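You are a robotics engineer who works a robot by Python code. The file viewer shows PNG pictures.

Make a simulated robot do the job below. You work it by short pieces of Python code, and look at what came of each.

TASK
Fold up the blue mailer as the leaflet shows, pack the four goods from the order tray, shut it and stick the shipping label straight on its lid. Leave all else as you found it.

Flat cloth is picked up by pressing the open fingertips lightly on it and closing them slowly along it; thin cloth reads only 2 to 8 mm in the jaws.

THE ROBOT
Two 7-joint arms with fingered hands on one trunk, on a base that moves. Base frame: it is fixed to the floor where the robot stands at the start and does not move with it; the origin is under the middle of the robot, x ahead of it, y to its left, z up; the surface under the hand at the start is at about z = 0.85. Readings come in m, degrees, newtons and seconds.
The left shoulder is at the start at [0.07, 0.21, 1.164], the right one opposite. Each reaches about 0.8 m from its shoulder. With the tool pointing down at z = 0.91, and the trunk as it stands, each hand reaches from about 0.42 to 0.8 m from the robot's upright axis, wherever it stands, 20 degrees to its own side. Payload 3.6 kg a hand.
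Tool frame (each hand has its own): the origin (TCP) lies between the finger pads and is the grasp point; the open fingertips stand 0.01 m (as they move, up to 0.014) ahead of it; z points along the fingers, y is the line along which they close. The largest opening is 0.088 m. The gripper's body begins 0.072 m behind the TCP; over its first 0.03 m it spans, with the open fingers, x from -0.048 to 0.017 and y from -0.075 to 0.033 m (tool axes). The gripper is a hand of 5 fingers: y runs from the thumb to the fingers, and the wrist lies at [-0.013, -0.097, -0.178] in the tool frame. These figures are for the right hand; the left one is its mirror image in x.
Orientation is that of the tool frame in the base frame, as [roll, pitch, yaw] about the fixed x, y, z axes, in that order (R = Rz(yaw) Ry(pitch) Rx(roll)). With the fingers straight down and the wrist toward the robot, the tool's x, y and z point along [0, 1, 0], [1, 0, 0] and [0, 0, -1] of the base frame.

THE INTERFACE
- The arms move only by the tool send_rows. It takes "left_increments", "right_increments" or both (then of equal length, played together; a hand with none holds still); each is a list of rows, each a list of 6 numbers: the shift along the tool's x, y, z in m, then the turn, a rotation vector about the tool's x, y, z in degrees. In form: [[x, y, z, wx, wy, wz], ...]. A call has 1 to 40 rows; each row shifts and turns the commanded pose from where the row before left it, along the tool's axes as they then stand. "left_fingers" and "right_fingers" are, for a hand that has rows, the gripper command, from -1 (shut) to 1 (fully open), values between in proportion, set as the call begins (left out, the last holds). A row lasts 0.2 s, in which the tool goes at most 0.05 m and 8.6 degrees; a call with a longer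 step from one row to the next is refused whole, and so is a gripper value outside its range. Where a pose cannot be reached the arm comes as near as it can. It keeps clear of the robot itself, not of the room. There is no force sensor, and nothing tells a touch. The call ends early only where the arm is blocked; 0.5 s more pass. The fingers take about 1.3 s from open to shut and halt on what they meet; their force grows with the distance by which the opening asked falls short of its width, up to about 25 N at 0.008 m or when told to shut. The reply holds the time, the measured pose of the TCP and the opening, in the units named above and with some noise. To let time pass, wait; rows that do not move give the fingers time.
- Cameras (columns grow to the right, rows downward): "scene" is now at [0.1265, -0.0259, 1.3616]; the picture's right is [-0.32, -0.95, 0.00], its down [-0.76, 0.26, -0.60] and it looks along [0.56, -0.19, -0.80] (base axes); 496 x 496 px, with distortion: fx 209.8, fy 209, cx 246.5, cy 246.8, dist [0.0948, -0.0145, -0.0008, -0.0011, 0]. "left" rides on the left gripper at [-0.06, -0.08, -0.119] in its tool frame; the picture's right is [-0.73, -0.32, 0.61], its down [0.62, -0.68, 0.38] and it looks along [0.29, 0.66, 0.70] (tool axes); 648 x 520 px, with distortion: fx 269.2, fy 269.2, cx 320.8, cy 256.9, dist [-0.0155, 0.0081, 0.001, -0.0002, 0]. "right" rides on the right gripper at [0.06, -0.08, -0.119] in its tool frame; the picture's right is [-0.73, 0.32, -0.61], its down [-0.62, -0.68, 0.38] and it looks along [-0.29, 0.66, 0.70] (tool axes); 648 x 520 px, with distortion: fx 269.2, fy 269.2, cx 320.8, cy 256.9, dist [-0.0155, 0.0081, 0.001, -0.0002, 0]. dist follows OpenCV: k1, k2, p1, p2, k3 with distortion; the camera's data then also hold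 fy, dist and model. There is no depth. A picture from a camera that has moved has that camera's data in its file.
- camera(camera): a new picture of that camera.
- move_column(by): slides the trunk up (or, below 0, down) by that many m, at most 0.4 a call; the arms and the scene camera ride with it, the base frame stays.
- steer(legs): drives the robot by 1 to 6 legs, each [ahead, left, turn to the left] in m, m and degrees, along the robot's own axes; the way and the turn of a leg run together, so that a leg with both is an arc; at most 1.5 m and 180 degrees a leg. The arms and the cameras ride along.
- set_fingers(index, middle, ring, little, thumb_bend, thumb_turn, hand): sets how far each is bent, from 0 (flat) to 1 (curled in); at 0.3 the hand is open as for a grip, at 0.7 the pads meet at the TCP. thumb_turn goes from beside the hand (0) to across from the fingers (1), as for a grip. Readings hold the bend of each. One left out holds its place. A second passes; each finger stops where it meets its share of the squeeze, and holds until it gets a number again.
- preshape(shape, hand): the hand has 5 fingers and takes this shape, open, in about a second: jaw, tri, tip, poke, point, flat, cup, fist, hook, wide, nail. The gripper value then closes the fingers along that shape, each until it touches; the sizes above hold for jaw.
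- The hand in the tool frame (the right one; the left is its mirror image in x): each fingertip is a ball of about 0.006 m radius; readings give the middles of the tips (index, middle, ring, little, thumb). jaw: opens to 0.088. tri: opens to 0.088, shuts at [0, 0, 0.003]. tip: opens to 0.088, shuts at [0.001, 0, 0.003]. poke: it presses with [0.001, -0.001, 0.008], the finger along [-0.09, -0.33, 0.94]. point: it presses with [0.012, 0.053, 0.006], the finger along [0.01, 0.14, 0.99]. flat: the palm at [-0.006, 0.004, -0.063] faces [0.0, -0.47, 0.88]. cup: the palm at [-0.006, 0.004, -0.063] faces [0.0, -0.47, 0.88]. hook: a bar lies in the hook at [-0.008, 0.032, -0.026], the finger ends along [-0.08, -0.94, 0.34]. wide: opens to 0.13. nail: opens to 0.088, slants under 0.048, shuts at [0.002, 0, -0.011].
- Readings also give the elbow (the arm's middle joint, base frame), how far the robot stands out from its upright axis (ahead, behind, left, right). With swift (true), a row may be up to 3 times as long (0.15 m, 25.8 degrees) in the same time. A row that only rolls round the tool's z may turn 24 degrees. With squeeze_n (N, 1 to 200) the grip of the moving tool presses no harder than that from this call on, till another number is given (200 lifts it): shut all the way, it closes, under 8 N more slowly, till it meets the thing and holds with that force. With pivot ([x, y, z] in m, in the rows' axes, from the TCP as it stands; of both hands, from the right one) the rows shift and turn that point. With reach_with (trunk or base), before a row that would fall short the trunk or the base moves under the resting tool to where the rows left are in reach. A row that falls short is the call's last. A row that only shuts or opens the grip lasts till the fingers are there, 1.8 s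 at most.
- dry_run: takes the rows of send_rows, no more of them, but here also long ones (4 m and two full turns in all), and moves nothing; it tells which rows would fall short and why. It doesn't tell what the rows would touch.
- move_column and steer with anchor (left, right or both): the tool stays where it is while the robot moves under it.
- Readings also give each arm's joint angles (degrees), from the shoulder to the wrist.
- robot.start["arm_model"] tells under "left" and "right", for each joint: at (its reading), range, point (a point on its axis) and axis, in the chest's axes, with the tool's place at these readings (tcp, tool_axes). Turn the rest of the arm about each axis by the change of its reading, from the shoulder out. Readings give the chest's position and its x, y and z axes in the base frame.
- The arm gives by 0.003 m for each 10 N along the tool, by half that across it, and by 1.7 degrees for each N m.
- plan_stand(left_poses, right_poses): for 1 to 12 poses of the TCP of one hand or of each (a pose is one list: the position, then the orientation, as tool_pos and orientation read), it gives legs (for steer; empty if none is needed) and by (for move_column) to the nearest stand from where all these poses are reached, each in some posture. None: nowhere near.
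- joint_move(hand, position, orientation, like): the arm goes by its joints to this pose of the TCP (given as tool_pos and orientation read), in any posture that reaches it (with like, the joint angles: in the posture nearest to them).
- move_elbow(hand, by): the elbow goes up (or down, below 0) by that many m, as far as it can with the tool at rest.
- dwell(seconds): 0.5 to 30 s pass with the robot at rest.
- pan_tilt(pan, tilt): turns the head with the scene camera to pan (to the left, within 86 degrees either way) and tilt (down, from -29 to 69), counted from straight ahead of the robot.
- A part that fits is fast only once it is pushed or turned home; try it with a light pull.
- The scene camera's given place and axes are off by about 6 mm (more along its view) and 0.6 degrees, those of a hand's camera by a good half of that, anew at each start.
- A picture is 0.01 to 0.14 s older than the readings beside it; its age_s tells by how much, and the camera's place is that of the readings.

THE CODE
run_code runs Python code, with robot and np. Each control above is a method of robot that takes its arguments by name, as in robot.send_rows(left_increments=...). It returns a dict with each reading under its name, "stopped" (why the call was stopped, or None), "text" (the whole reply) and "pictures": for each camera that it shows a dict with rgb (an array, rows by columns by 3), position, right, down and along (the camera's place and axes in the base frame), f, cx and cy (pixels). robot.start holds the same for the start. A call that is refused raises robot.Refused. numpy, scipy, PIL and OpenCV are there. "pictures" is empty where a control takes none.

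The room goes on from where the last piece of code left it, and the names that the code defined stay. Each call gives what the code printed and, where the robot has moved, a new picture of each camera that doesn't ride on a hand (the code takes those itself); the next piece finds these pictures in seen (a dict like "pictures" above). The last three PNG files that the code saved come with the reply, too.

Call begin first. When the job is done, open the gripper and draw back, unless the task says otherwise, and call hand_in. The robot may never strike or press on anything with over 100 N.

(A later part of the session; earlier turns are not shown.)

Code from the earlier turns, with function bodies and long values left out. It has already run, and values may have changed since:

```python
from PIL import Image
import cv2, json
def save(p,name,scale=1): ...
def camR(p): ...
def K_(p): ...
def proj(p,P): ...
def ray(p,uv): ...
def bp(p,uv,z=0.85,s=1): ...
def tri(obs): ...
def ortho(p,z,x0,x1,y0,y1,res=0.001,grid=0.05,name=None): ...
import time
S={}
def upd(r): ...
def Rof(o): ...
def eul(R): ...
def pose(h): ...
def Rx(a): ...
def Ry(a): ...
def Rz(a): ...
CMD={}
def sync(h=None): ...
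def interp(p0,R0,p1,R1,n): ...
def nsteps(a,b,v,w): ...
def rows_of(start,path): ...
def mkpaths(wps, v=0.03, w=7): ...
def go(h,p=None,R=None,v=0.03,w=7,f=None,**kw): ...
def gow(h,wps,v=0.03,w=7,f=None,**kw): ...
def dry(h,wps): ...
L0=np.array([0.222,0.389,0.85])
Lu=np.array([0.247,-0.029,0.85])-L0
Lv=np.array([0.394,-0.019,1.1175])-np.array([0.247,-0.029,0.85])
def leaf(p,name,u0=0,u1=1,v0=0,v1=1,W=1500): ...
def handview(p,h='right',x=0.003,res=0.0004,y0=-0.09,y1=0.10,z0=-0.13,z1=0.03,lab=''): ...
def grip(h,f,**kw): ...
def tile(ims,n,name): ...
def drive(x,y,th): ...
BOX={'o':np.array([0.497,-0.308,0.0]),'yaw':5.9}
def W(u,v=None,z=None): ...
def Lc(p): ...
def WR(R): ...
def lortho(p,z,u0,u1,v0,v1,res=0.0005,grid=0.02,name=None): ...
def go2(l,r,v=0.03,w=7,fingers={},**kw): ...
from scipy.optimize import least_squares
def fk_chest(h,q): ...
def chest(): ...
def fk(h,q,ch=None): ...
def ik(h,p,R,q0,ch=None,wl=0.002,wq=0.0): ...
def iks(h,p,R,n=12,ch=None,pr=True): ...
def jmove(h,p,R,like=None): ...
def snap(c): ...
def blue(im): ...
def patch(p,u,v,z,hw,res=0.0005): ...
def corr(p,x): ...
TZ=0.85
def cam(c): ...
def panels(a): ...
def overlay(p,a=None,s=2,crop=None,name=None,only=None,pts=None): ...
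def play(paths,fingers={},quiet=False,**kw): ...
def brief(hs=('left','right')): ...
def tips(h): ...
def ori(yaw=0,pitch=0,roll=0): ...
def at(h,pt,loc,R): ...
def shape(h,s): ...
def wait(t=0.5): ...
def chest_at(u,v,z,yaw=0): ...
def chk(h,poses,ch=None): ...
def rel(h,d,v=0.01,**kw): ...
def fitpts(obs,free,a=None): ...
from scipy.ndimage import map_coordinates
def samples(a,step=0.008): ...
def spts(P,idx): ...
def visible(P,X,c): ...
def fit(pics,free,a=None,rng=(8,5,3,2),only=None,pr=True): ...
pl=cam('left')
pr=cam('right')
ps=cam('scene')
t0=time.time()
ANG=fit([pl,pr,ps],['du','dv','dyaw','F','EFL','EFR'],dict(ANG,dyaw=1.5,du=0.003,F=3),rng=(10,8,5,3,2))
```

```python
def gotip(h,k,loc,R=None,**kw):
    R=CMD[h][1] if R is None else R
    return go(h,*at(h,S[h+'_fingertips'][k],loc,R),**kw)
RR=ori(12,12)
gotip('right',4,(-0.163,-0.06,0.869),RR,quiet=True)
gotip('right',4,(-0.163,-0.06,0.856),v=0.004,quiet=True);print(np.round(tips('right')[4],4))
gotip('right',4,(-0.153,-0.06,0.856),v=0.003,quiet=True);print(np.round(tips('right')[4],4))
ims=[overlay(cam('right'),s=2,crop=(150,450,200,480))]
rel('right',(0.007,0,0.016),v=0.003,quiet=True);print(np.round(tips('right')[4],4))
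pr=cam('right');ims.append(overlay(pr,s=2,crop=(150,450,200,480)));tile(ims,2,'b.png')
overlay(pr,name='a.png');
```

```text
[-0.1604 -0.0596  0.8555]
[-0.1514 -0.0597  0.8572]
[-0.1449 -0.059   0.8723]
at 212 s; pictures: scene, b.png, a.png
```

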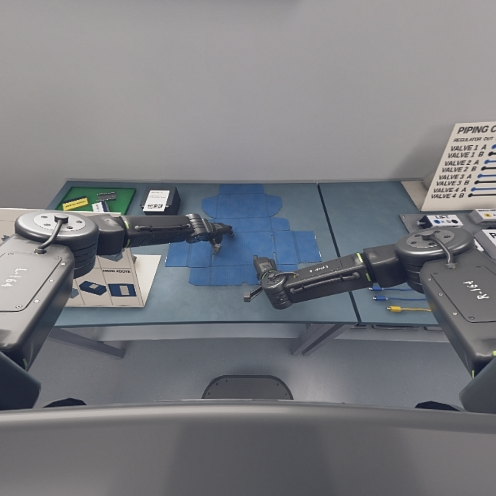

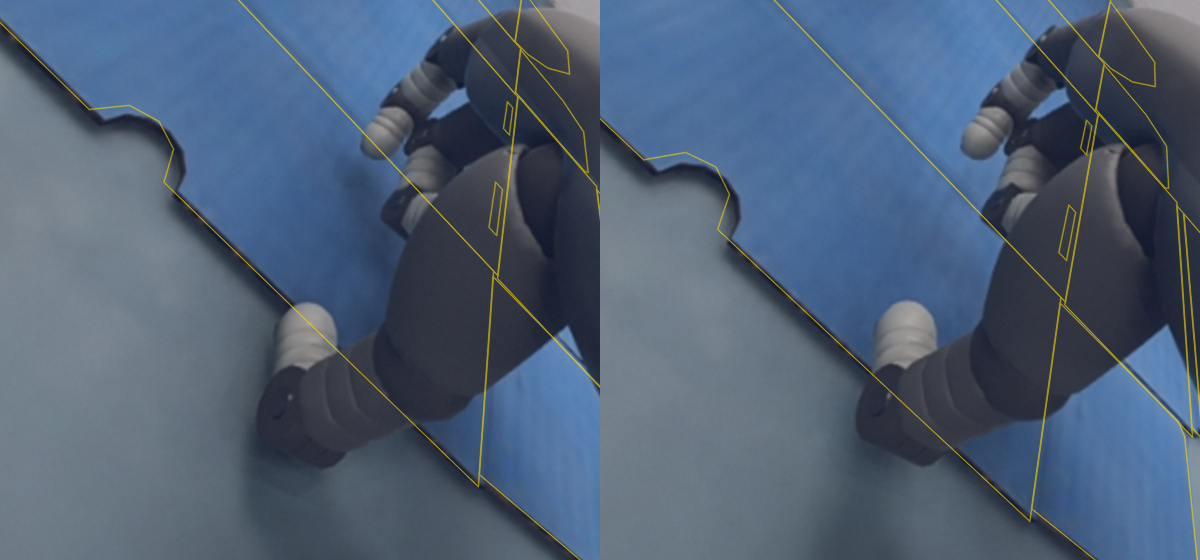

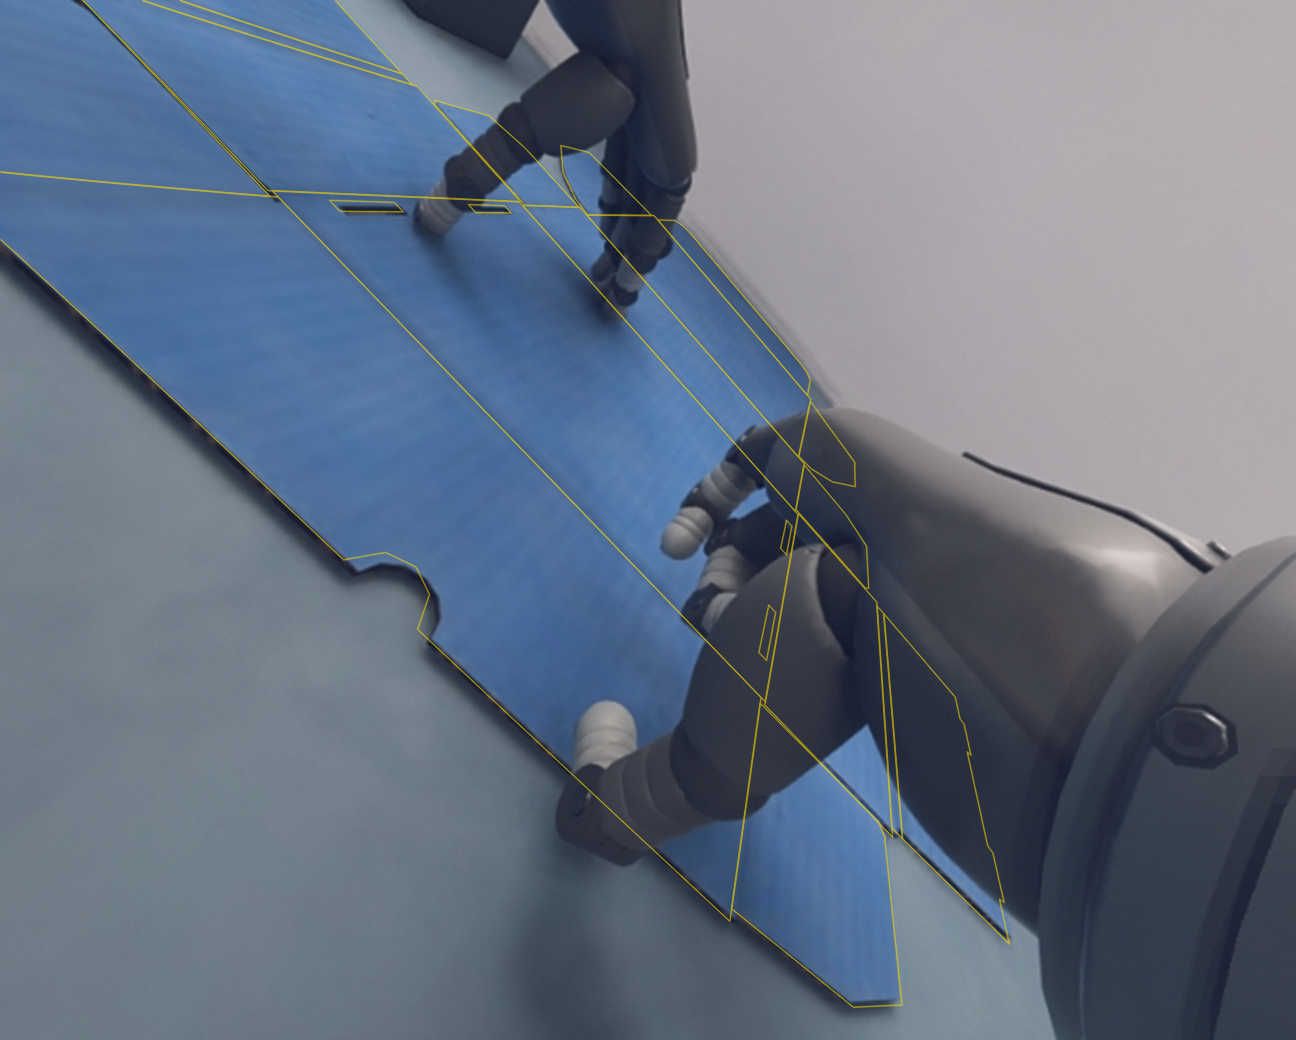

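```python
def look(free,a=None,cams=('left','right','scene'),**kw):
    global ANG,PIC
    PIC={c:cam(c) for c in cams};ANG=fit(list(PIC.values()),free,dict(ANG,**(a or {})),**kw);return PIC
POSE=['du','dv','dyaw']
look(POSE+['F','EFL','EFR']);brief()
rel('left',(0,0,0.06),v=0.02,quiet=True)
look(POSE+['F','EFL','EFR'])
go('left',W(-0.09,0.10,0.93),ori(-60,0),v=0.02)
pl=cam('left');overlay(pl,name='a.png',pts=tips('right'));
```

```text
{'du': 0.0051, 'dv': -0.0017, 'dyaw': 2.0, 'F': 3.0, 'EFL': 1.7, 'EFR': -0.3} n 987 med 0.32
left [0.0223 0.0744 0.8613] op 0.082 err [ 2.3 -0.6  5.3] [-0.6 -0.9  0.3] q [  71   24 -114   66   60  -19   34]
right [-0.1128 -0.0517  0.8685] op 0.049 err [1.  1.2 0.3] [-0.2 -0.1  0.3] q [  66   25 -120  103   -1  -64  109]
{'du': 0.0058, 'dv': -0.0022, 'dyaw': 2.0, 'F': 2.0, 'EFL': 1.6, 'EFR': 0.1} n 1060 med 0.31
left [-0.0907  0.1006  0.9304] op 0.082 err [-0.7  0.6  0.4] [-0.1  0.3 -0.1] q [  85   43 -123  100   75  -19    5]
at 221 s; pictures: scene, a.png
```

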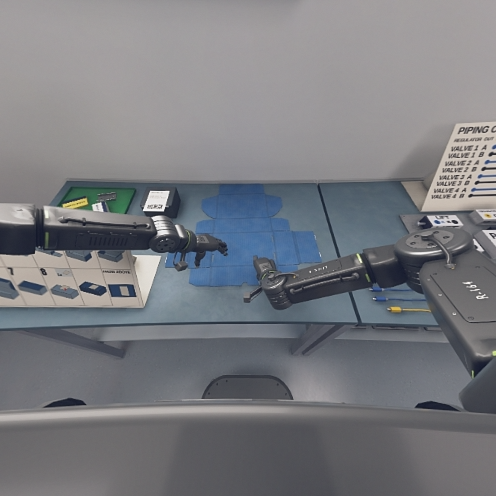

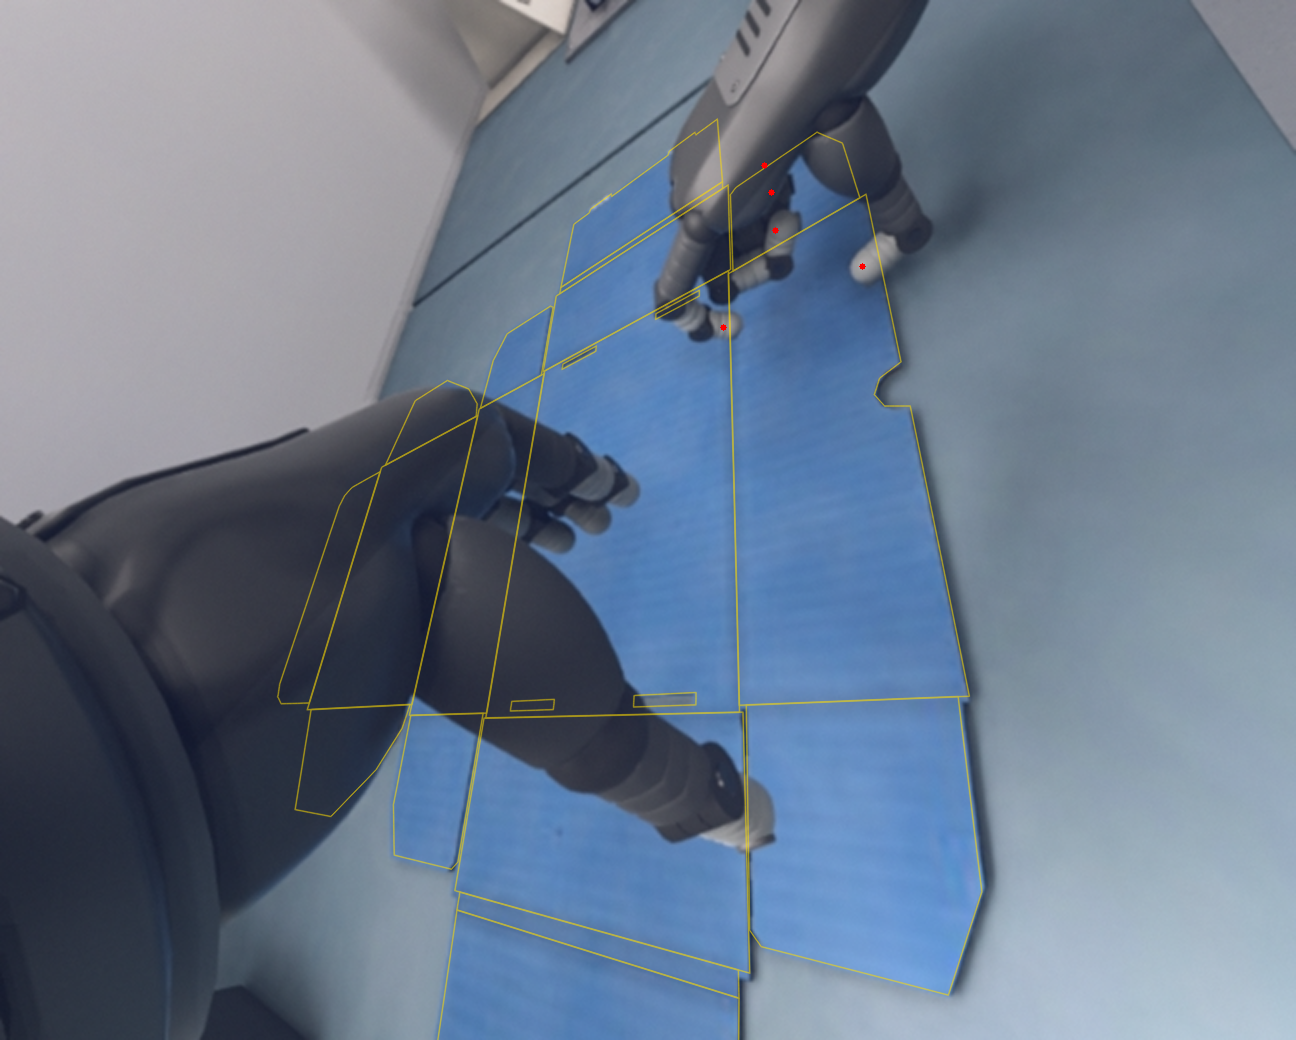

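```python
def rebase():
    global ANG
    BOX['o']=W(ANG['du'],ANG['dv'],0.0);BOX['yaw']+=ANG['dyaw'];ANG.update(du=0,dv=0,dyaw=0);print('BOX',BOX)
rebase()
RL=ori(-35,0)
gow('left',[(W(0.02,0.06,0.93),RL),(W(0.02,0.06,0.866),RL)],v=0.02,quiet=True);rel('left',(0,0,-0.010),v=0.003,quiet=True)
RR=ori(10,8)
gotip('right',4,(-0.170,-0.06,0.872),RR,quiet=True)
gotip('right',4,(-0.170,-0.06,0.8562),v=0.004,quiet=True);print(np.round(tips('right')[4],4))
gotip('right',4,(-0.1545,-0.06,0.8562),v=0.003,quiet=True);print(np.round(tips('right')[4],4))
look(POSE+['F'])
th=np.array(S['right_fingertips'][4])
wp=[at('right',th,(-0.1545+0.3*dz+0.078*(1-np.cos(np.arcsin(dz/0.078))),-0.06,0.8562+dz),ori(10,8+dz/0.018*14)) for dz in np.arange(0.002,0.0181,0.002)]
gow('right',wp,v=0.004);print(np.round(tips('right')[4],4))
overlay(cam('right'),name='a.png');
```

```text
BOX {'o': array([ 0.50575337, -0.30931561,  0.        ]), 'yaw': 8.13219569319487}
[-0.1698 -0.0586  0.858 ]
[-0.1552 -0.0589  0.8575]
{'du': 0.0015, 'dv': 0.0003, 'dyaw': 0.1, 'F': 2.0} n 910 med 0.32
right [-0.1132 -0.0538  0.8752] op 0.0483 err [ 0.1  1.1 -1. ] [-0.2  0.3  0.2] q [  63   27 -121  103  -15  -68  114]
[-0.1447 -0.0591  0.8738]
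at 233 s; pictures: scene, a.png
```

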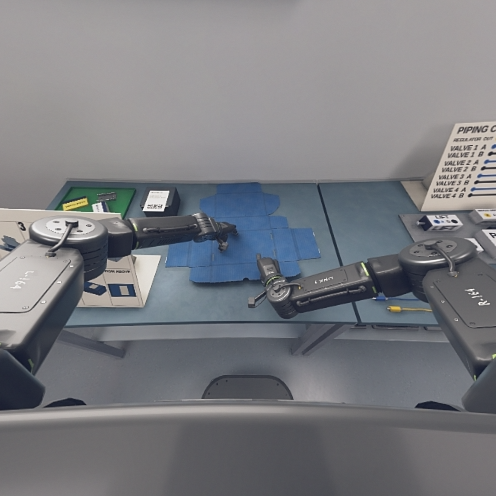

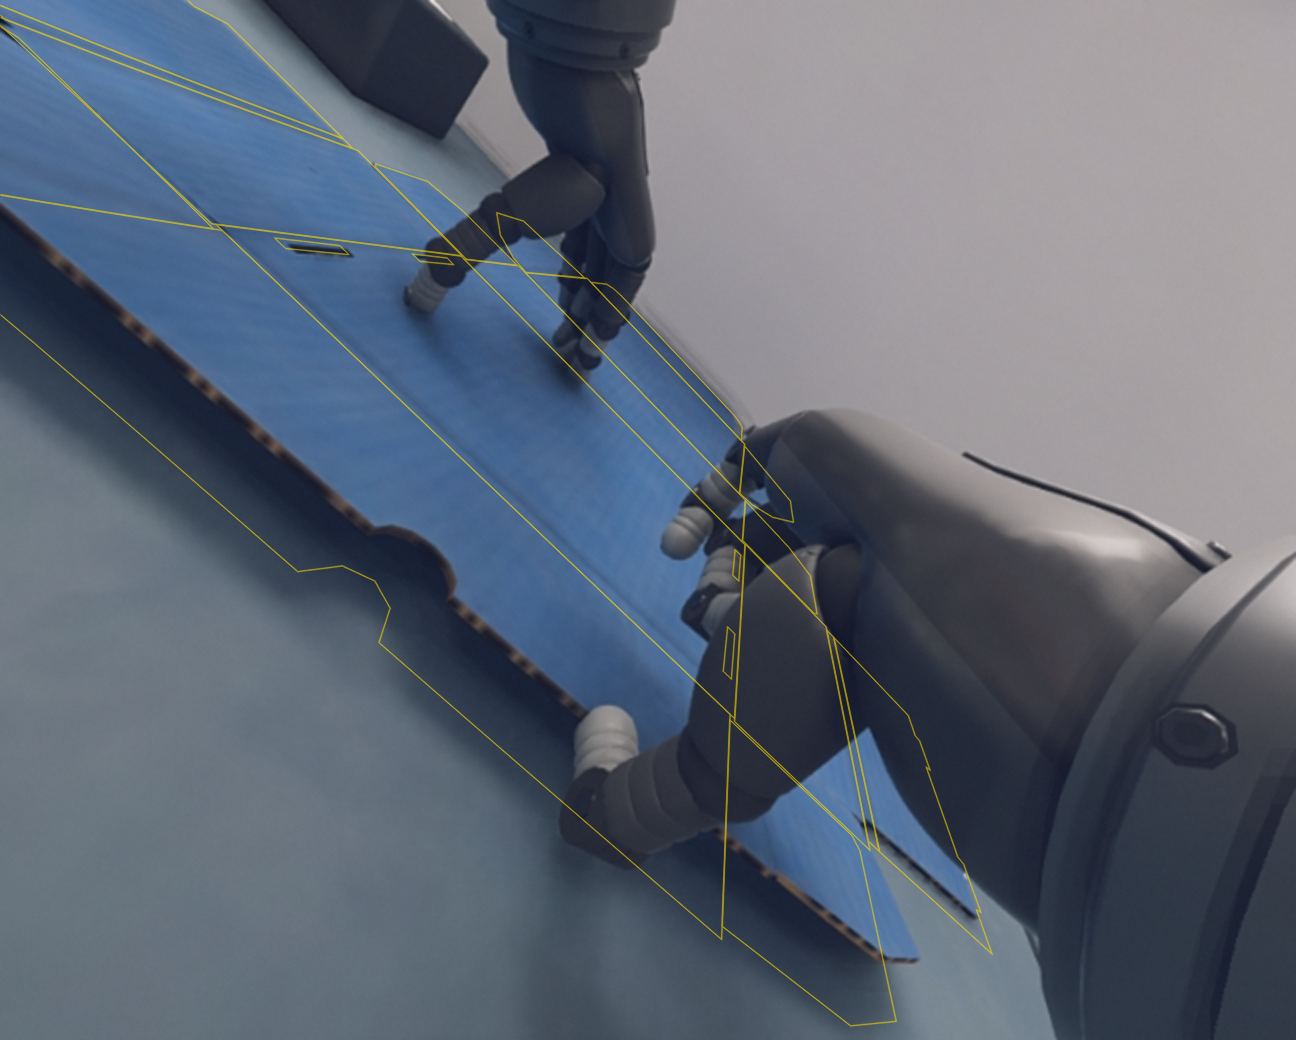

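```python
look(POSE+['F','EFL','EFR'],dict(F=13,du=0.005),rng=(10,6,4,2))
print(np.round(tips('right')[4],4))
hu=-0.0765+ANG['du']+0.06*np.radians(ANG['dyaw'])
t=tips('right')[4];r0=np.hypot(t[0]-hu,t[2]-0.851);a0=np.degrees(np.arctan2(t[2]-0.851,hu-t[0]));print(r0,a0)
wp=[at('right',th,(hu-(r0-0.001-0.0001*(a-a0))*np.cos(np.radians(a)),-0.06,0.851+(r0-0.001-0.0001*(a-a0))*np.sin(np.radians(a))),ori(10,22)) for a in np.linspace(a0+2,40,8)]
gow('right',wp,v=0.005)
look(POSE+['F','EFL','EFR'],dict(F=35),rng=(12,8,4,2));a=overlay(PIC['right'],s=1.4)
rel('right',(-0.03,0,0),v=0.005);wait(1)
b=overlay(cam('right'),s=1.4);tile([a,b],2,'a.png')
```

```text
{'du': 0.0094, 'dv': 0.0004, 'dyaw': 1.8, 'F': 14.2, 'EFL': 0.3, 'EFR': 0.4} n 1014 med 0.36
[-0.1447 -0.0591  0.8738]
0.08266473965811513 16.00241816647397
right [-0.0939 -0.0535  0.9043] op 0.0485 err [-1.6  1.3  0.4] [-0.2  0.2  0.4] q [  68   28 -119  105  -10  -66  112]
{'du': 0.0108, 'dv': 0.0005, 'dyaw': 2.2, 'F': 37.3, 'EFL': -5.8, 'EFR': -0.6} n 978 med 0.40
right [-0.1201 -0.0531  0.904 ] op 0.0484 err [2.2 1.7 0.1] [-0.1 -0.3  0.3] q [  66   29 -120  110  -13  -72  112]
at 244 s; pictures: scene, a.png
```

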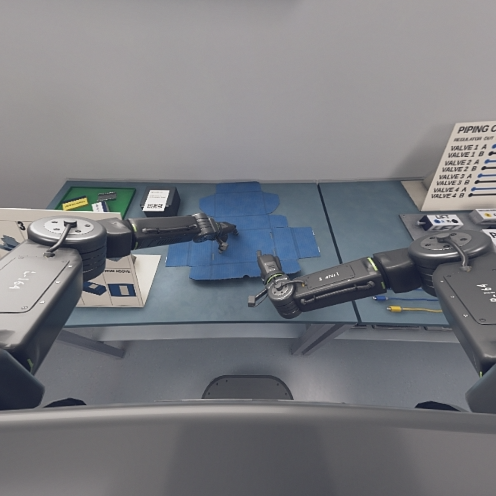

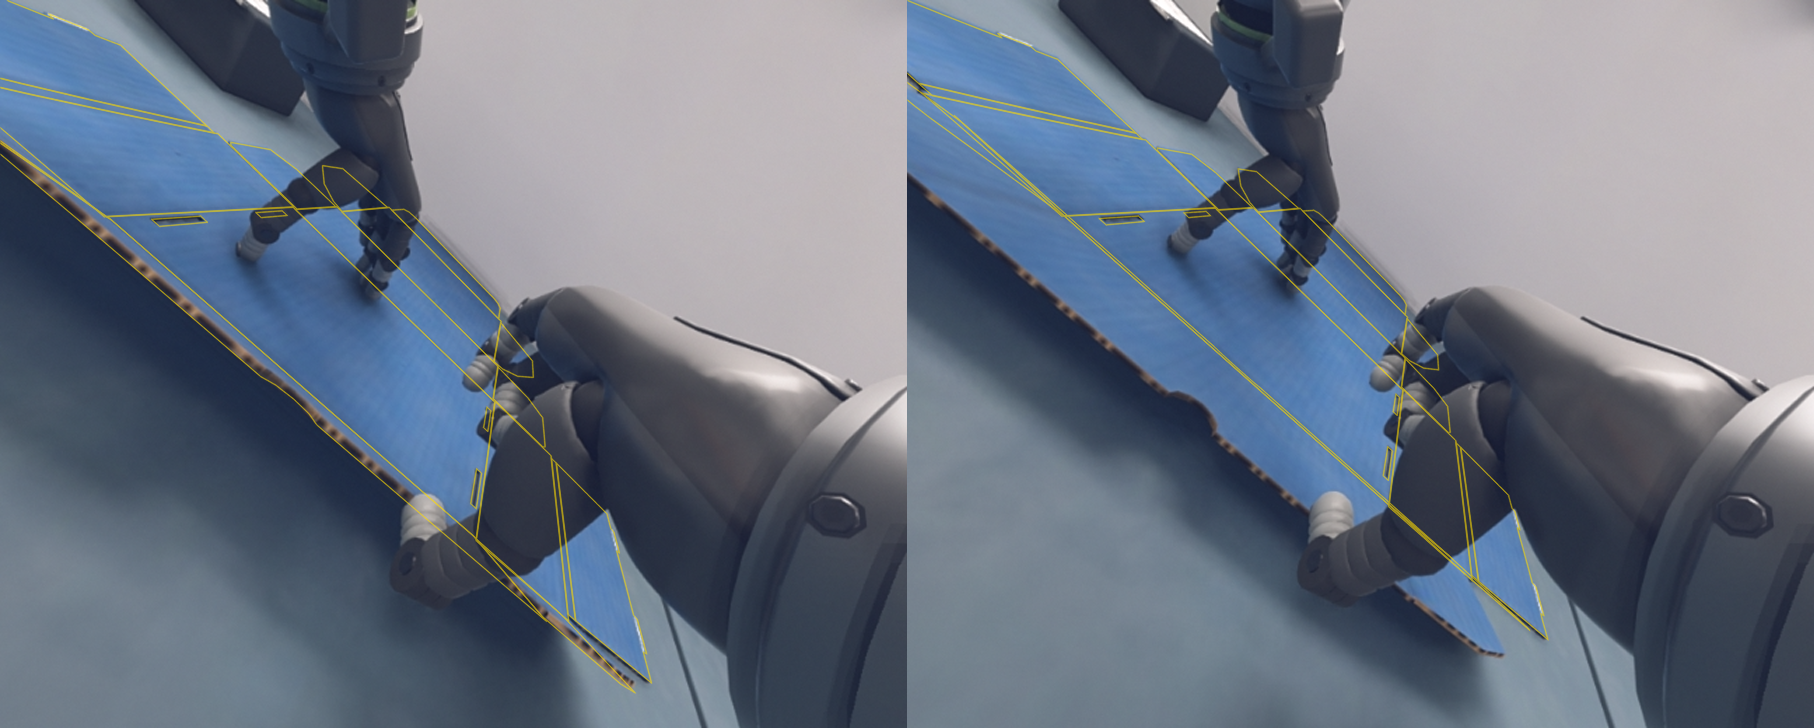

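```python
look(POSE+['F','EFL','EFR'],dict(F=19,EFL=0,EFR=0),rng=(14,8,4,2));overlay(PIC['right'],s=1.4,name='a.png');brief();print(tips('left'))
```

```text
{'du': 0.0113, 'dv': 0.0006, 'dyaw': 2.2, 'F': 18.5, 'EFL': 3.9, 'EFR': 3.1} n 996 med 0.37
left [0.0223 0.0574 0.8628] op 0.0811 err [ 2.3 -2.6  6.8] [-0.9 -1.1  0.1] q [  69   23 -109   65   56  -22   37]
right [-0.1201 -0.0531  0.9041] op 0.0484 err [2.2 1.7 0.2] [-0.1 -0.3  0.3] q [  66   29 -120  110  -13  -72  112]
[[ 0.05980218  0.02550533  0.86202239]
 [ 0.06779093  0.03650019  0.85975676]
 [ 0.07672721  0.04772805  0.863905  ]
 [ 0.0815124   0.05912848  0.88038324]
 [-0.01851427  0.08641354  0.86007434]]
at 246 s; pictures: a.png
```

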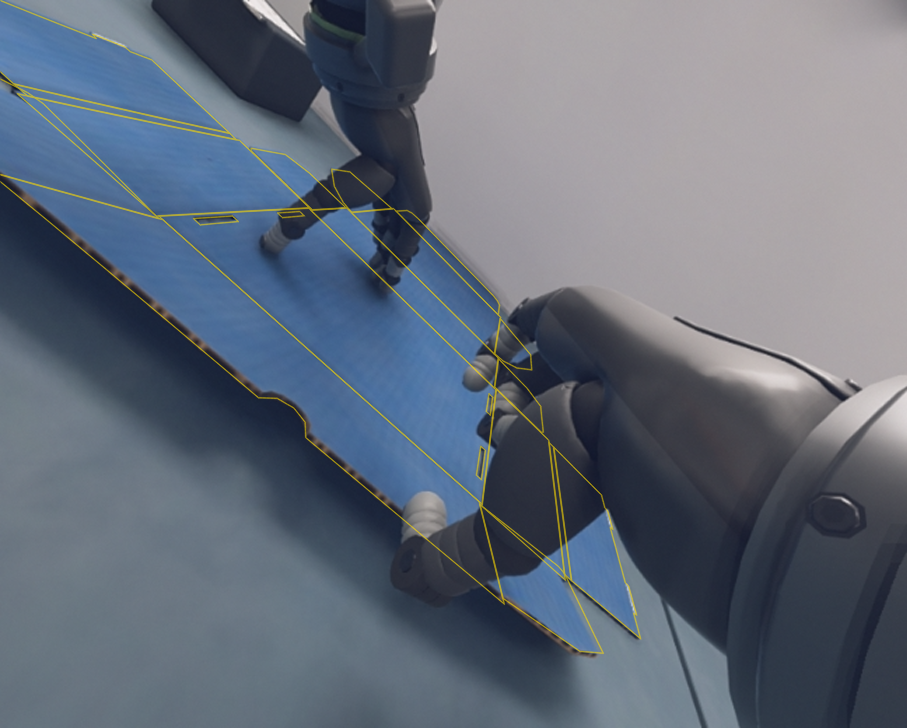

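```python
rebase()
def wallpt(a,r,off):   # returns (outward distance from hinge, z); off>0 = on the outer side
    a=np.radians(a);return r*np.cos(a)+off*np.sin(a),0.851+r*np.sin(a)-off*np.cos(a)
RR=ori(12,8)
wp=[at('right',th,(-0.175,-0.06,0.89),RR),at('right',th,(-0.172,-0.06,0.861),RR),at('right',th,(-0.145,-0.06,0.861),RR)]
gow('right',wp,v=0.008,quiet=True)
wp=[]
for a in np.arange(20,112.1,4):
    d,z=wallpt(a,0.064,0.007);wp.append(at('right',th,(-0.0765-d,-0.06,z),ori(12,8-8*min(1,a/90))))
gow('right',wp,v=0.008)
look(POSE+['F','EFL','EFR'],dict(F=112,EFL=0,EFR=0),rng=(12,8,4,2));a=overlay(PIC['right'],s=1.4)
rel('right',(-0.06,0,0.01),v=0.006);wait(1)
b=overlay(cam('right'),s=1.4);tile([a,b],2,'a.png')
```

```text
BOX {'o': array([ 0.51690088, -0.30715371,  0.        ]), 'yaw': 10.305358049699942}
right [-0.0265 -0.0511  0.9028] op 0.0482 err [0.8 2.9 0.7] [ 0.  -0.1  0.3] q [  81   18 -122   81   37  -38   85]
{'du': -0.0022, 'dv': 0.0004, 'dyaw': 0.2, 'F': 113.1, 'EFL': -0.3, 'EFR': -4.3} n 768 med 0.33
right [-0.0851 -0.0531  0.9112] op 0.0482 err [ 2.2  1.  -0.9] [ 0.1 -0.2  0.4] q [  82   24 -122   98   29  -48   93]
at 260 s; pictures: scene, a.png
```

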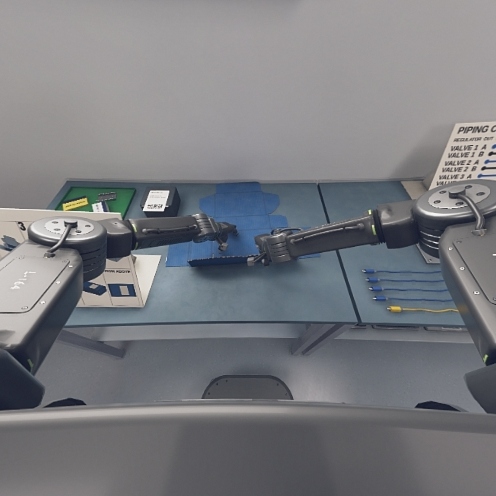

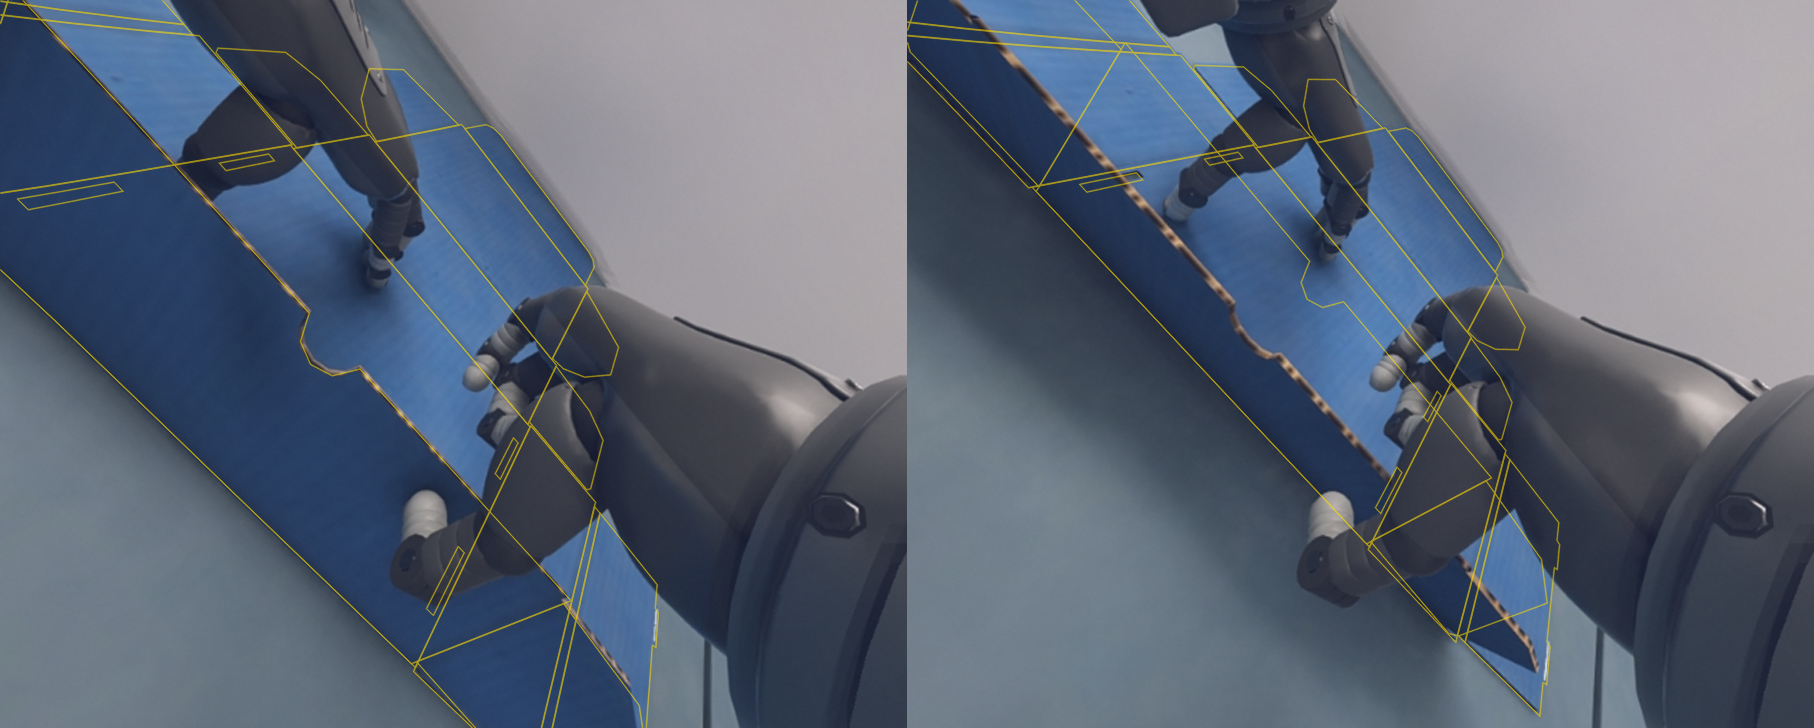

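```python
look(POSE+['F','EFL','EFR'],dict(F=85,EFL=0,EFR=0),rng=(14,8,4,2));wait(10)
look(POSE+['F','EFL','EFR'],rng=(6,4,2));overlay(PIC['right'],s=1.4,name='a.png');
```

```text
{'du': -0.0005, 'dv': -0.0002, 'dyaw': 0.2, 'F': 77.1, 'EFL': -2.7, 'EFR': -1.2} n 833 med 0.33
{'du': -0.0006, 'dv': -0.0, 'dyaw': 0.2, 'F': 77.1, 'EFL': -2.7, 'EFR': -1.4} n 852 med 0.33
at 271 s; pictures: scene, a.png
```

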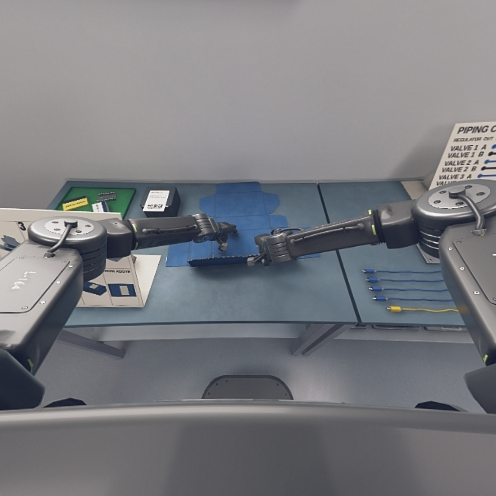

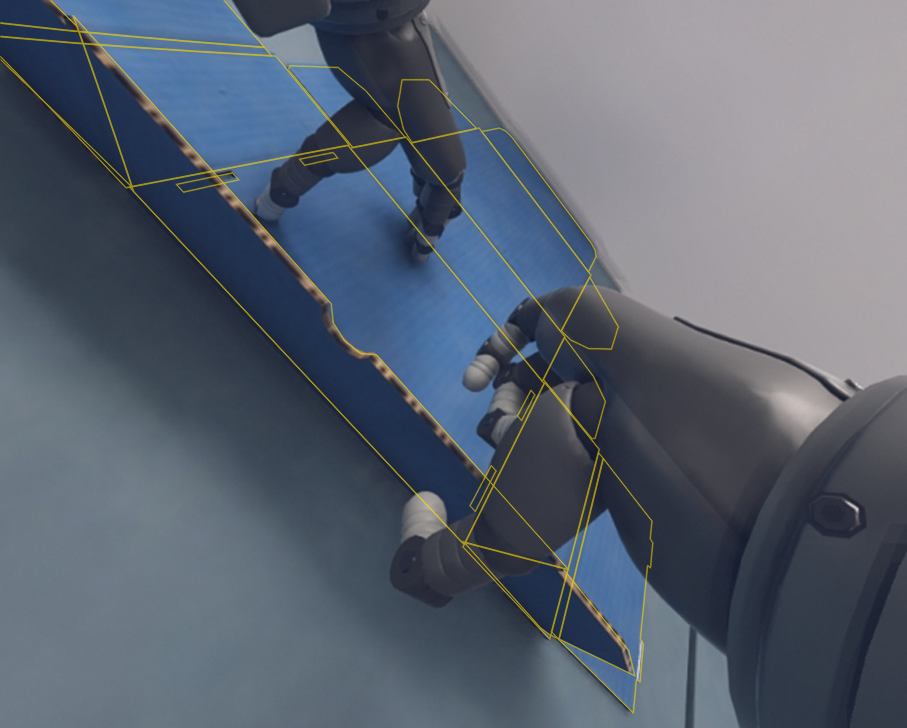

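```python
rebase()
rel('left',(0,0,0.025),v=0.01,quiet=True)
RL=ori(-35,0)
go('left',W(0.055,0.05,0.868),RL,v=0.015,quiet=True);rel('left',(0,0,-0.010),v=0.003,quiet=True)
look(POSE+['F']);rebase()
def front_push(a1,a0=75,v=-0.06):
    wp=[]
    for a in list(np.arange(a0,a1,4))+[a1]:
        d,z=wallpt(a,0.064,0.007);wp.append(at('right',th,(-0.0765-d,v,z),ori(12,0)))
    gow('right',wp,v=0.008,quiet=True)
    look(POSE+['F'],dict(F=a1),rng=(10,6,4,2))
    wp=[]
    for a in np.arange(a1-6,70,-8):
        d,z=wallpt(a,0.064,0.007);wp.append(at('right',th,(-0.0765-d,v,z),ori(12,0)))
    gow('right',wp,v=0.01,quiet=True)
    look(POSE+['F','EFL','EFR'],dict(F=0.77*a1-10),rng=(10,6,4,2))
front_push(127)
overlay(PIC['right'],s=1.4,name='a.png');
```

```text
BOX {'o': array([ 0.51634781, -0.3072637 ,  0.        ]), 'yaw': 10.475887702855317}
{'du': -0.0012, 'dv': 0.0005, 'dyaw': -0.0, 'F': 77.8} n 882 med 0.35
BOX {'o': array([ 0.51512676, -0.30699682,  0.        ]), 'yaw': 10.42630872829293}
{'du': 0.0007, 'dv': 0.0005, 'dyaw': -0.1, 'F': 128.0} n 775 med 0.31
{'du': 0.0006, 'dv': 0.0004, 'dyaw': 0.0, 'F': 86.3, 'EFL': -1.4, 'EFR': -0.8} n 842 med 0.33
at 283 s; pictures: scene, a.png
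```

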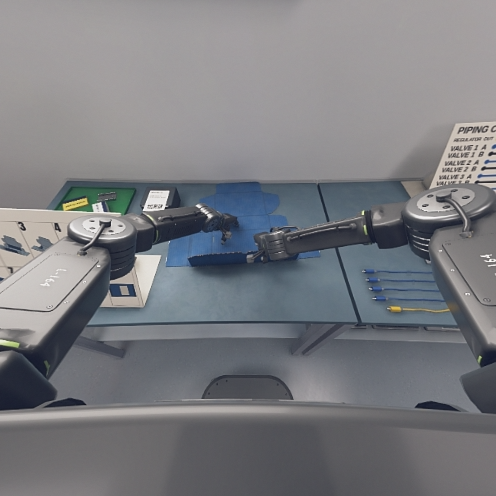

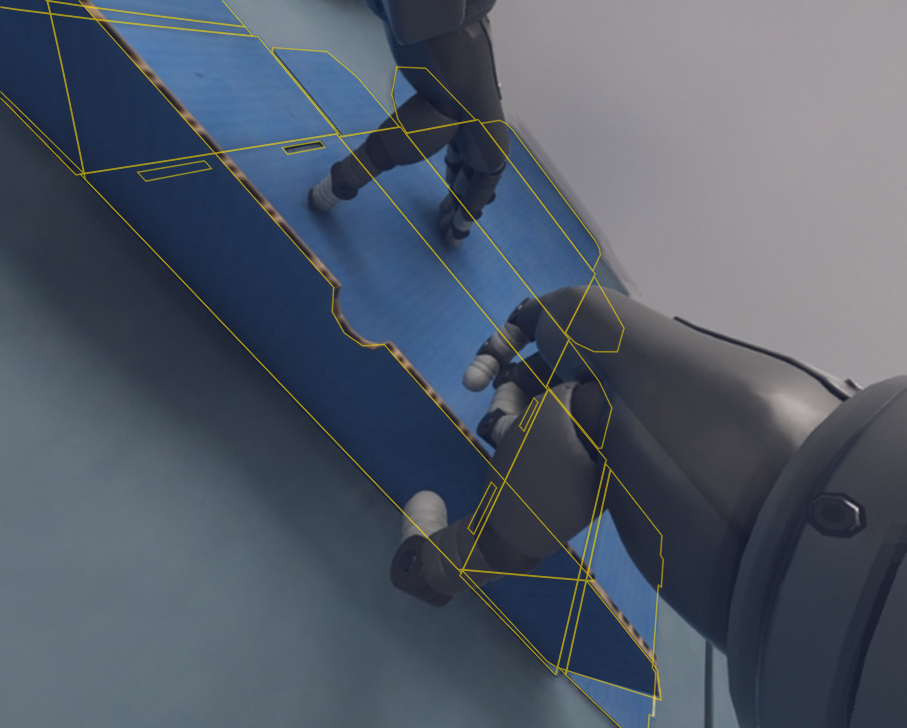

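```python
front_push(130.5,a0=84)
rel('right',(-0.02,-0.02,0.08),v=0.02,quiet=True)
def arcpts(a,b,Ln,bulge,n=7):
    a=np.array(a,float);b=np.array(b,float);c=np.linalg.norm(b-a);d=(b-a)/c
    bl=np.array(bulge,float);bl-=d*(bl@d);bl/=np.linalg.norm(bl)+1e-9
    if c>=Ln*0.998: return np.linspace(a,b,n)
    ths=np.linspace(0.01,3.0,300);t=ths[np.argmin(abs(np.sin(ths)/ths-c/Ln))];R=c/2/np.sin(t)
    ph=np.linspace(-t,t,n);return (a+b)/2+np.outer(R*np.sin(ph),d)+np.outer(R*(np.cos(ph)-np.cos(t)),bl)
def handsph(h,ft=None):
    ft=np.array(S[h+'_fingertips'] if ft is None else ft,float).copy()
    m=np.array([1,1,1.]) if h=='right' else np.array([-1,1,1.]);ft=ft*m
    out=[('wrist',(-0.013,-0.097,-0.178),0.06),('flange',(-0.013,-0.064,-0.134),0.04),('flange',(-0.013,-0.048,-0.112),0.03),('camera',(0.064,-0.089,-0.128),0.026),('camera',(0.03,-0.08,-0.13),0.018)]
    for x in(-0.035,-0.014,0.005):
        for y,z in((-0.03,-0.096),(-0.008,-0.084),(0.014,-0.072)): out.append(('palm',(x,y,z),0.014))
    for k,(nm,mc,Ln) in enumerate([('index',(0.005,0.020,-0.068),0.079),('middle',(-0.009,0.021,-0.066),0.085),('ring',(-0.022,0.018,-0.068),0.082),('little',(-0.034,0.010,-0.072),0.070)]):
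        d=ft[k]-np.array(mc);P=arcpts(mc,ft[k],Ln,(0,d[2],-d[1]))
        for i,q in enumerate(P): out.append((nm+('_tip' if i==len(P)-1 else ''),q,0.0065 if i==len(P)-1 else 0.0075))
    d=ft[4]-np.array((0.004,-0.024,-0.083));P=arcpts((0.004,-0.024,-0.083),ft[4],0.092,(0.3,-1,0.3),8)
    for i,q in enumerate(P): out.append(('thumb'+('_tip' if i==7 else ''),q,[.012,.014,.013,.01,.008,.008,.007,.0065][i]))
    return [o[0] for o in out],np.array([o[1] for o in out])*m,np.array([o[2] for o in out])
def polydist(X,V):
    n=np.cross(V[1]-V[0],V[-1]-V[0]);n/=np.linalg.norm(n);e=(V[1]-V[0])/np.linalg.norm(V[1]-V[0]);s=np.cross(n,e)
    poly=(np.c_[(V-V[0])@e,(V-V[0])@s]*1000).astype(np.float32);h=np.c_[(X-V[0])@e,(X-V[0])@s]*1000
    d=np.array([max(0,-cv2.pointPolygonTest(poly,(float(a),float(b)),True)) for a,b in h])/1000
    return np.hypot(d,(X-V[0])@n)
OBS={'leaflet':np.array([L0,L0+Lu,L0+Lu+Lv,L0+Lv]),'wall':np.array([[0.80,0.5,0.85],[0.985,-1.3,0.85],[0.985,-1.3,1.6],[0.80,0.5,1.6]]),
 'disp':np.array([[0.615,0.105,0.92],[0.628,-0.012,0.92],[0.735,0.0,0.92],[0.722,0.115,0.92]])}
def clear(h,p,R,a=None,ft=None,q=None,ch=None,thr=0.01,skip=()):
    N,X,r=handsph(h,ft);X=X@R.T+p;N=list(N)
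    if q is not None:
        pts=fk(h,q,ch)[2];A=np.vstack([np.linspace(pts[5],pts[3],8)[1:],np.linspace(pts[3],pts[1],6)[1:-1]]);X=np.vstack([X,A]);r=np.r_[r,[0.055]*len(A)];N+=['arm']*len(A)
    res={}
    def rec(n,d,t):
        for i in np.where(d<t)[0]: res[(N[i],n)]=min(res.get((N[i],n),9),d[i])
    XL=Lc(X)
    for n,(fr,V) in panels(a or ANG).items():
        if not n.startswith('slot') and n not in skip: rec(n,polydist(XL,V)-r-0.0008,thr)
    for n,V in OBS.items(): rec(n,polydist(X,V)-r,0.04)
    rec('table',X[:,2]-TZ-r,min(thr,0.004))
    return ' '.join('%s/%s:%d'%(k[0],k[1],round(v*1000)) for k,v in sorted(res.items(),key=lambda kv:kv[1])[:8])
def plan(h,poses,angs=None,ft=None,ch=None,thr=0.008,q0=None,skip=()):
    q=np.array(S[h+'_joint angles'] if q0 is None else q0,float)
    for i,(p,R) in enumerate(poses):
        q,e,m=ik(h,p,R,q,ch,wq=0.00002)
        print(h[0],np.round(Lc(p),3),np.round(q).astype(int),('ERR %.3f '%e if e>0.002 else '')+'m%.0f'%m,'|',clear(h,p,R,dict(ANG,**angs[i]) if angs else None,ft,q,ch,thr,skip))
    return q
def hh(pl_,pr_,fl=None,fr=None):
    Nl,Xl,rl=handsph('left',fl);Nr,Xr,rr=handsph('right',fr);Xl=Xl@pl_[1].T+pl_[0];Xr=Xr@pr_[1].T+pr_[0]
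    D=np.linalg.norm(Xl[:,None]-Xr[None],axis=2)-rl[:,None]-rr[None];i,j=np.unravel_index(D.argmin(),D.shape);return Nl[i],Nr[j],round(D[i,j],3)
for h in('left','right'):
    print(clear(h,*pose(h),q=S[h+'_joint angles']))
p=cam('scene');im=cv2.resize(p['rgb'],None,fx=3,fy=3,interpolation=cv2.INTER_CUBIC)
for h in('left','right'):
    N,X,r=handsph(h);P_,R_=pose(h);X=X@R_.T+P_
    for x,rr in zip(X,r):
        uv=(proj(p,x)+.5)*3;cv2.circle(im,tuple(uv.astype(int)),int(rr*3*210/((x-p['position'])@p['along'])),(255,200,0),1)
Image.fromarray(im[500:950,350:1150]).resize((1600,900)).save('a.png')
```

```text
{'du': 0.001, 'dv': 0.0008, 'dyaw': -0.2, 'F': 131.2} n 779 med 0.31
{'du': 0.0014, 'dv': -0.0009, 'dyaw': 0.0, 'F': 91.0, 'EFL': -2.2, 'EFR': -0.6} n 840 med 0.37
middle_tip/B:0 thumb_tip/base:1 index_tip/B:1 middle_tip/table:2 thumb_tip/table:3 index_tip/table:3 ring_tip/B:3
at 290 s; pictures: scene, a.png
```

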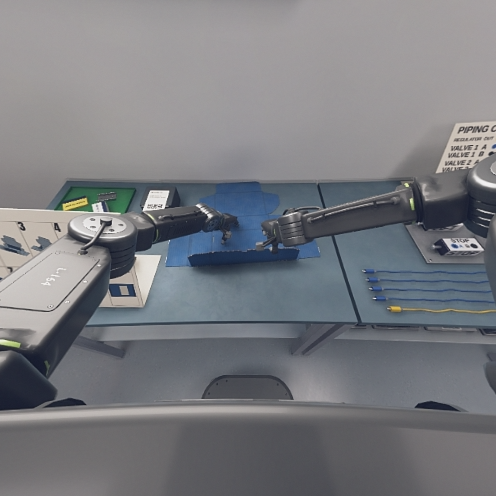

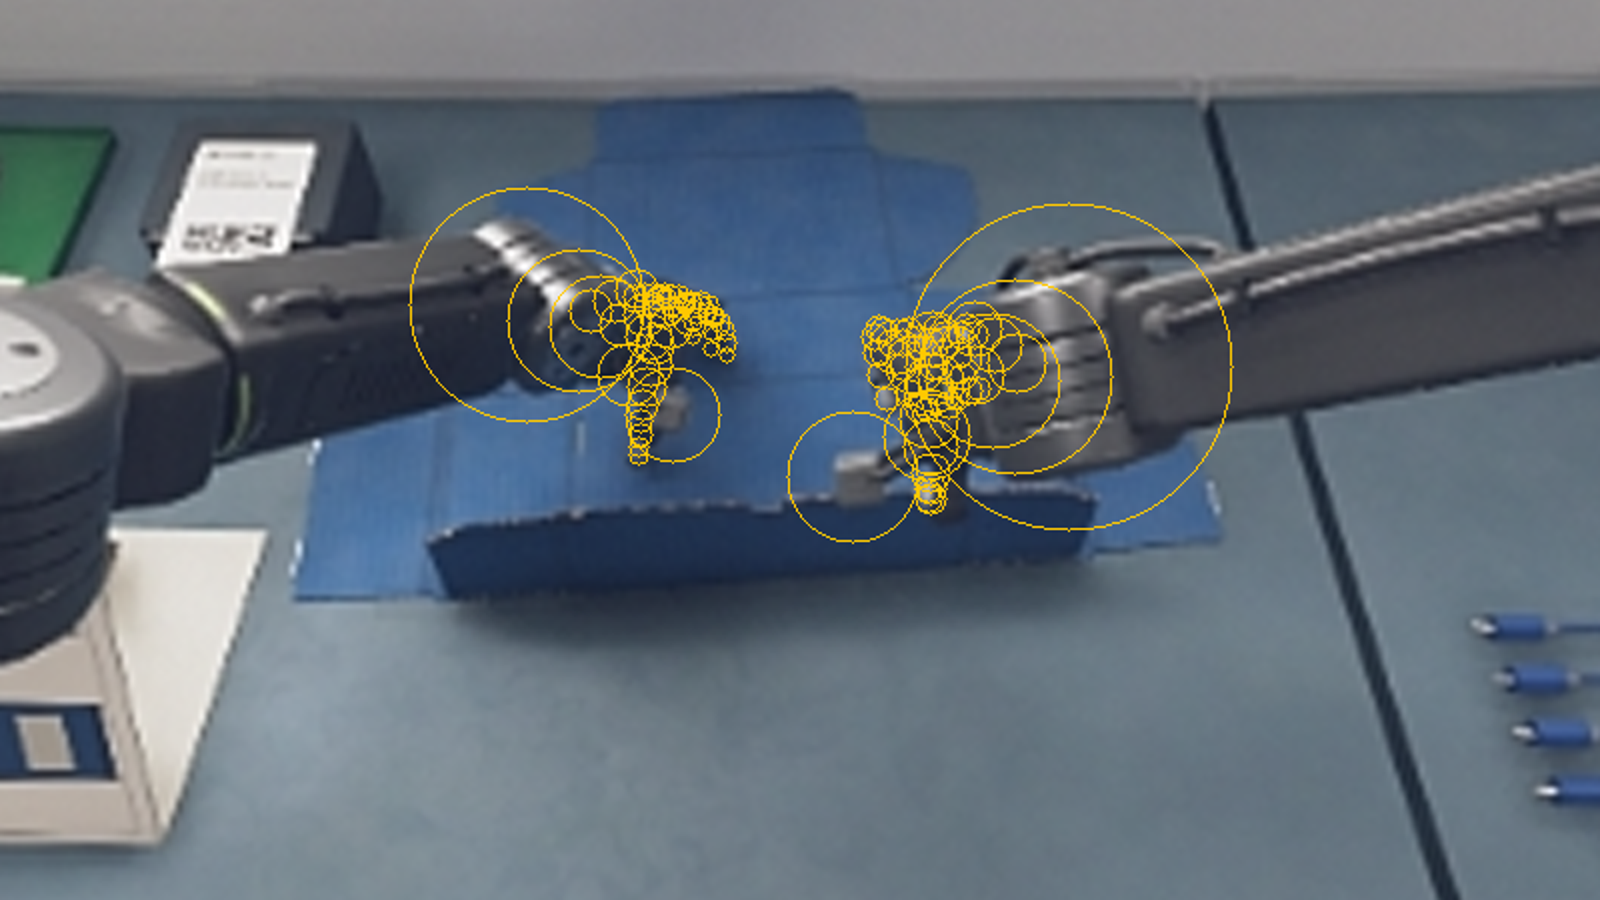

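```python
rebase()
import inspect
def drag(h,o_new,yaw_new,v=0.008,w=2):
    o0=BOX['o'].copy();y0=BOX['yaw'];p,R=CMD[h];o_new=np.array([o_new[0],o_new[1],0.])
    n=max(1,int(np.ceil(max(np.linalg.norm(o_new-o0)/v,abs(yaw_new-y0)/w))));path=[]
    for i in range(1,n+1):
        t=i/n;Q=Rz((yaw_new-y0)*t);path.append((o0+(o_new-o0)*t+Q@(p-o0),Q@R))
    play({h:path});BOX['o']=o_new;BOX['yaw']=yaw_new
go('right',W(-0.08,-0.22,1.05),ori(20,0),quiet=True)
drag('left',(0.47,-0.335),5)
look(POSE+['F'],rng=(12,8,4,2));rebase()
overlay(PIC['right'],s=1.4,name='a.png');
```

```text
BOX {'o': array([ 0.51666545, -0.30767308,  0.        ]), 'yaw': 10.448885554620844}
left [0.0113 0.0248 0.8621] op 0.0862 err [ 2.9 -1.8  4.1] [-0.4 -0.7  0.4] q [  70   18 -111   62   59  -22   35]
{'du': -0.0076, 'dv': 0.0091, 'dyaw': -2.0, 'F': 99.6} n 239 med 0.54
BOX {'o': array([ 0.46165974, -0.32662018,  0.        ]), 'yaw': 2.9913176729249438}
at 295 s; pictures: scene, a.png
```

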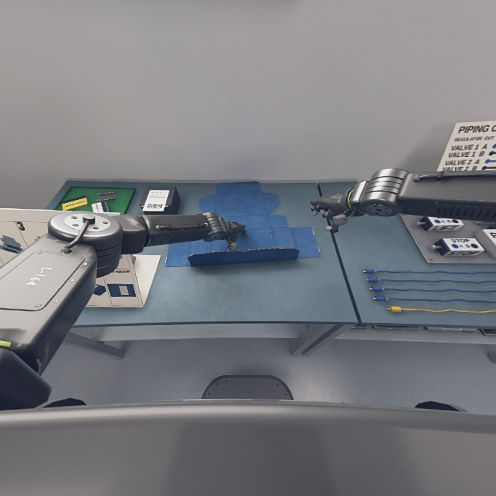

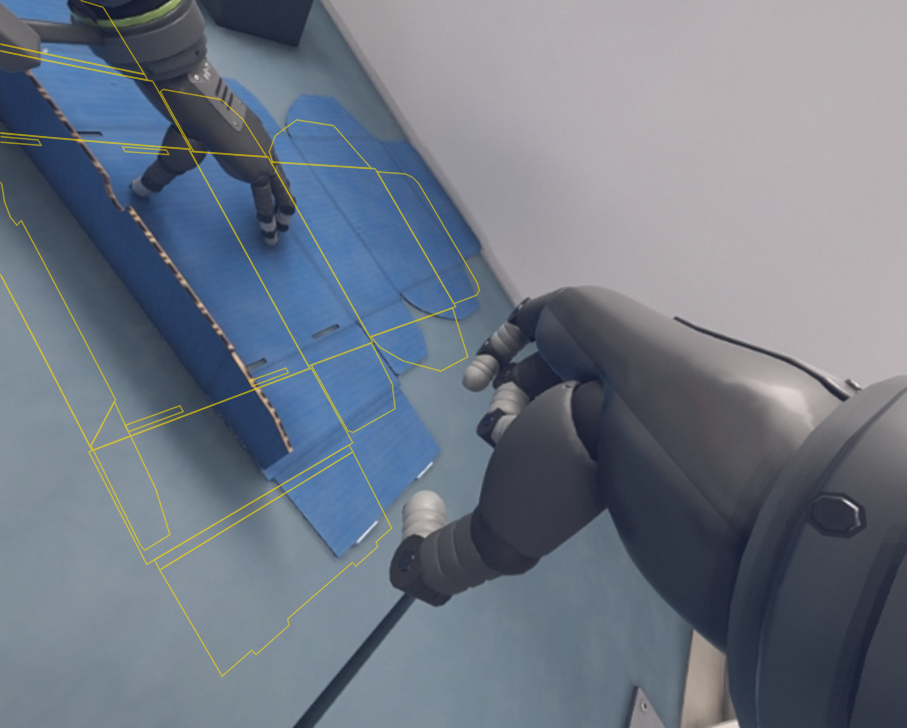

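```python
BOX['o']=np.array([0.51666545,-0.30767308,0.]);BOX['yaw']=10.45;ANG.update(F=91,EFL=-1,EFR=-1)
look(POSE+['F'],rng=(12,8,4,2));rebase();brief();print(np.round(tips('left'),3))
overlay(PIC['right'],s=1.4,name='a.png');
```

```text
{'du': -0.0027, 'dv': 0.0005, 'dyaw': 0.1, 'F': 92.3} n 1074 med 0.34
BOX {'o': array([ 0.51394142, -0.30769328,  0.        ]), 'yaw': 10.514804299363488}
left [0.014  0.0243 0.8621] op 0.0862 err [ 2.9 -1.8  4.1] [-0.4 -0.7  0.4] q [  70   18 -111   62   59  -22   35]
right [-0.0747 -0.218   1.0506] op 0.0487 err [2.9 2.3 0.6] [ 0.  -0.   0.1] q [ 104   56 -124  110   62  -36   46]
[[ 0.048 -0.011  0.861]
 [ 0.058 -0.001  0.86 ]
 [ 0.067  0.01   0.863]
 [ 0.073  0.02   0.879]
 [-0.024  0.056  0.86 ]]
at 295 s; pictures: a.png
```

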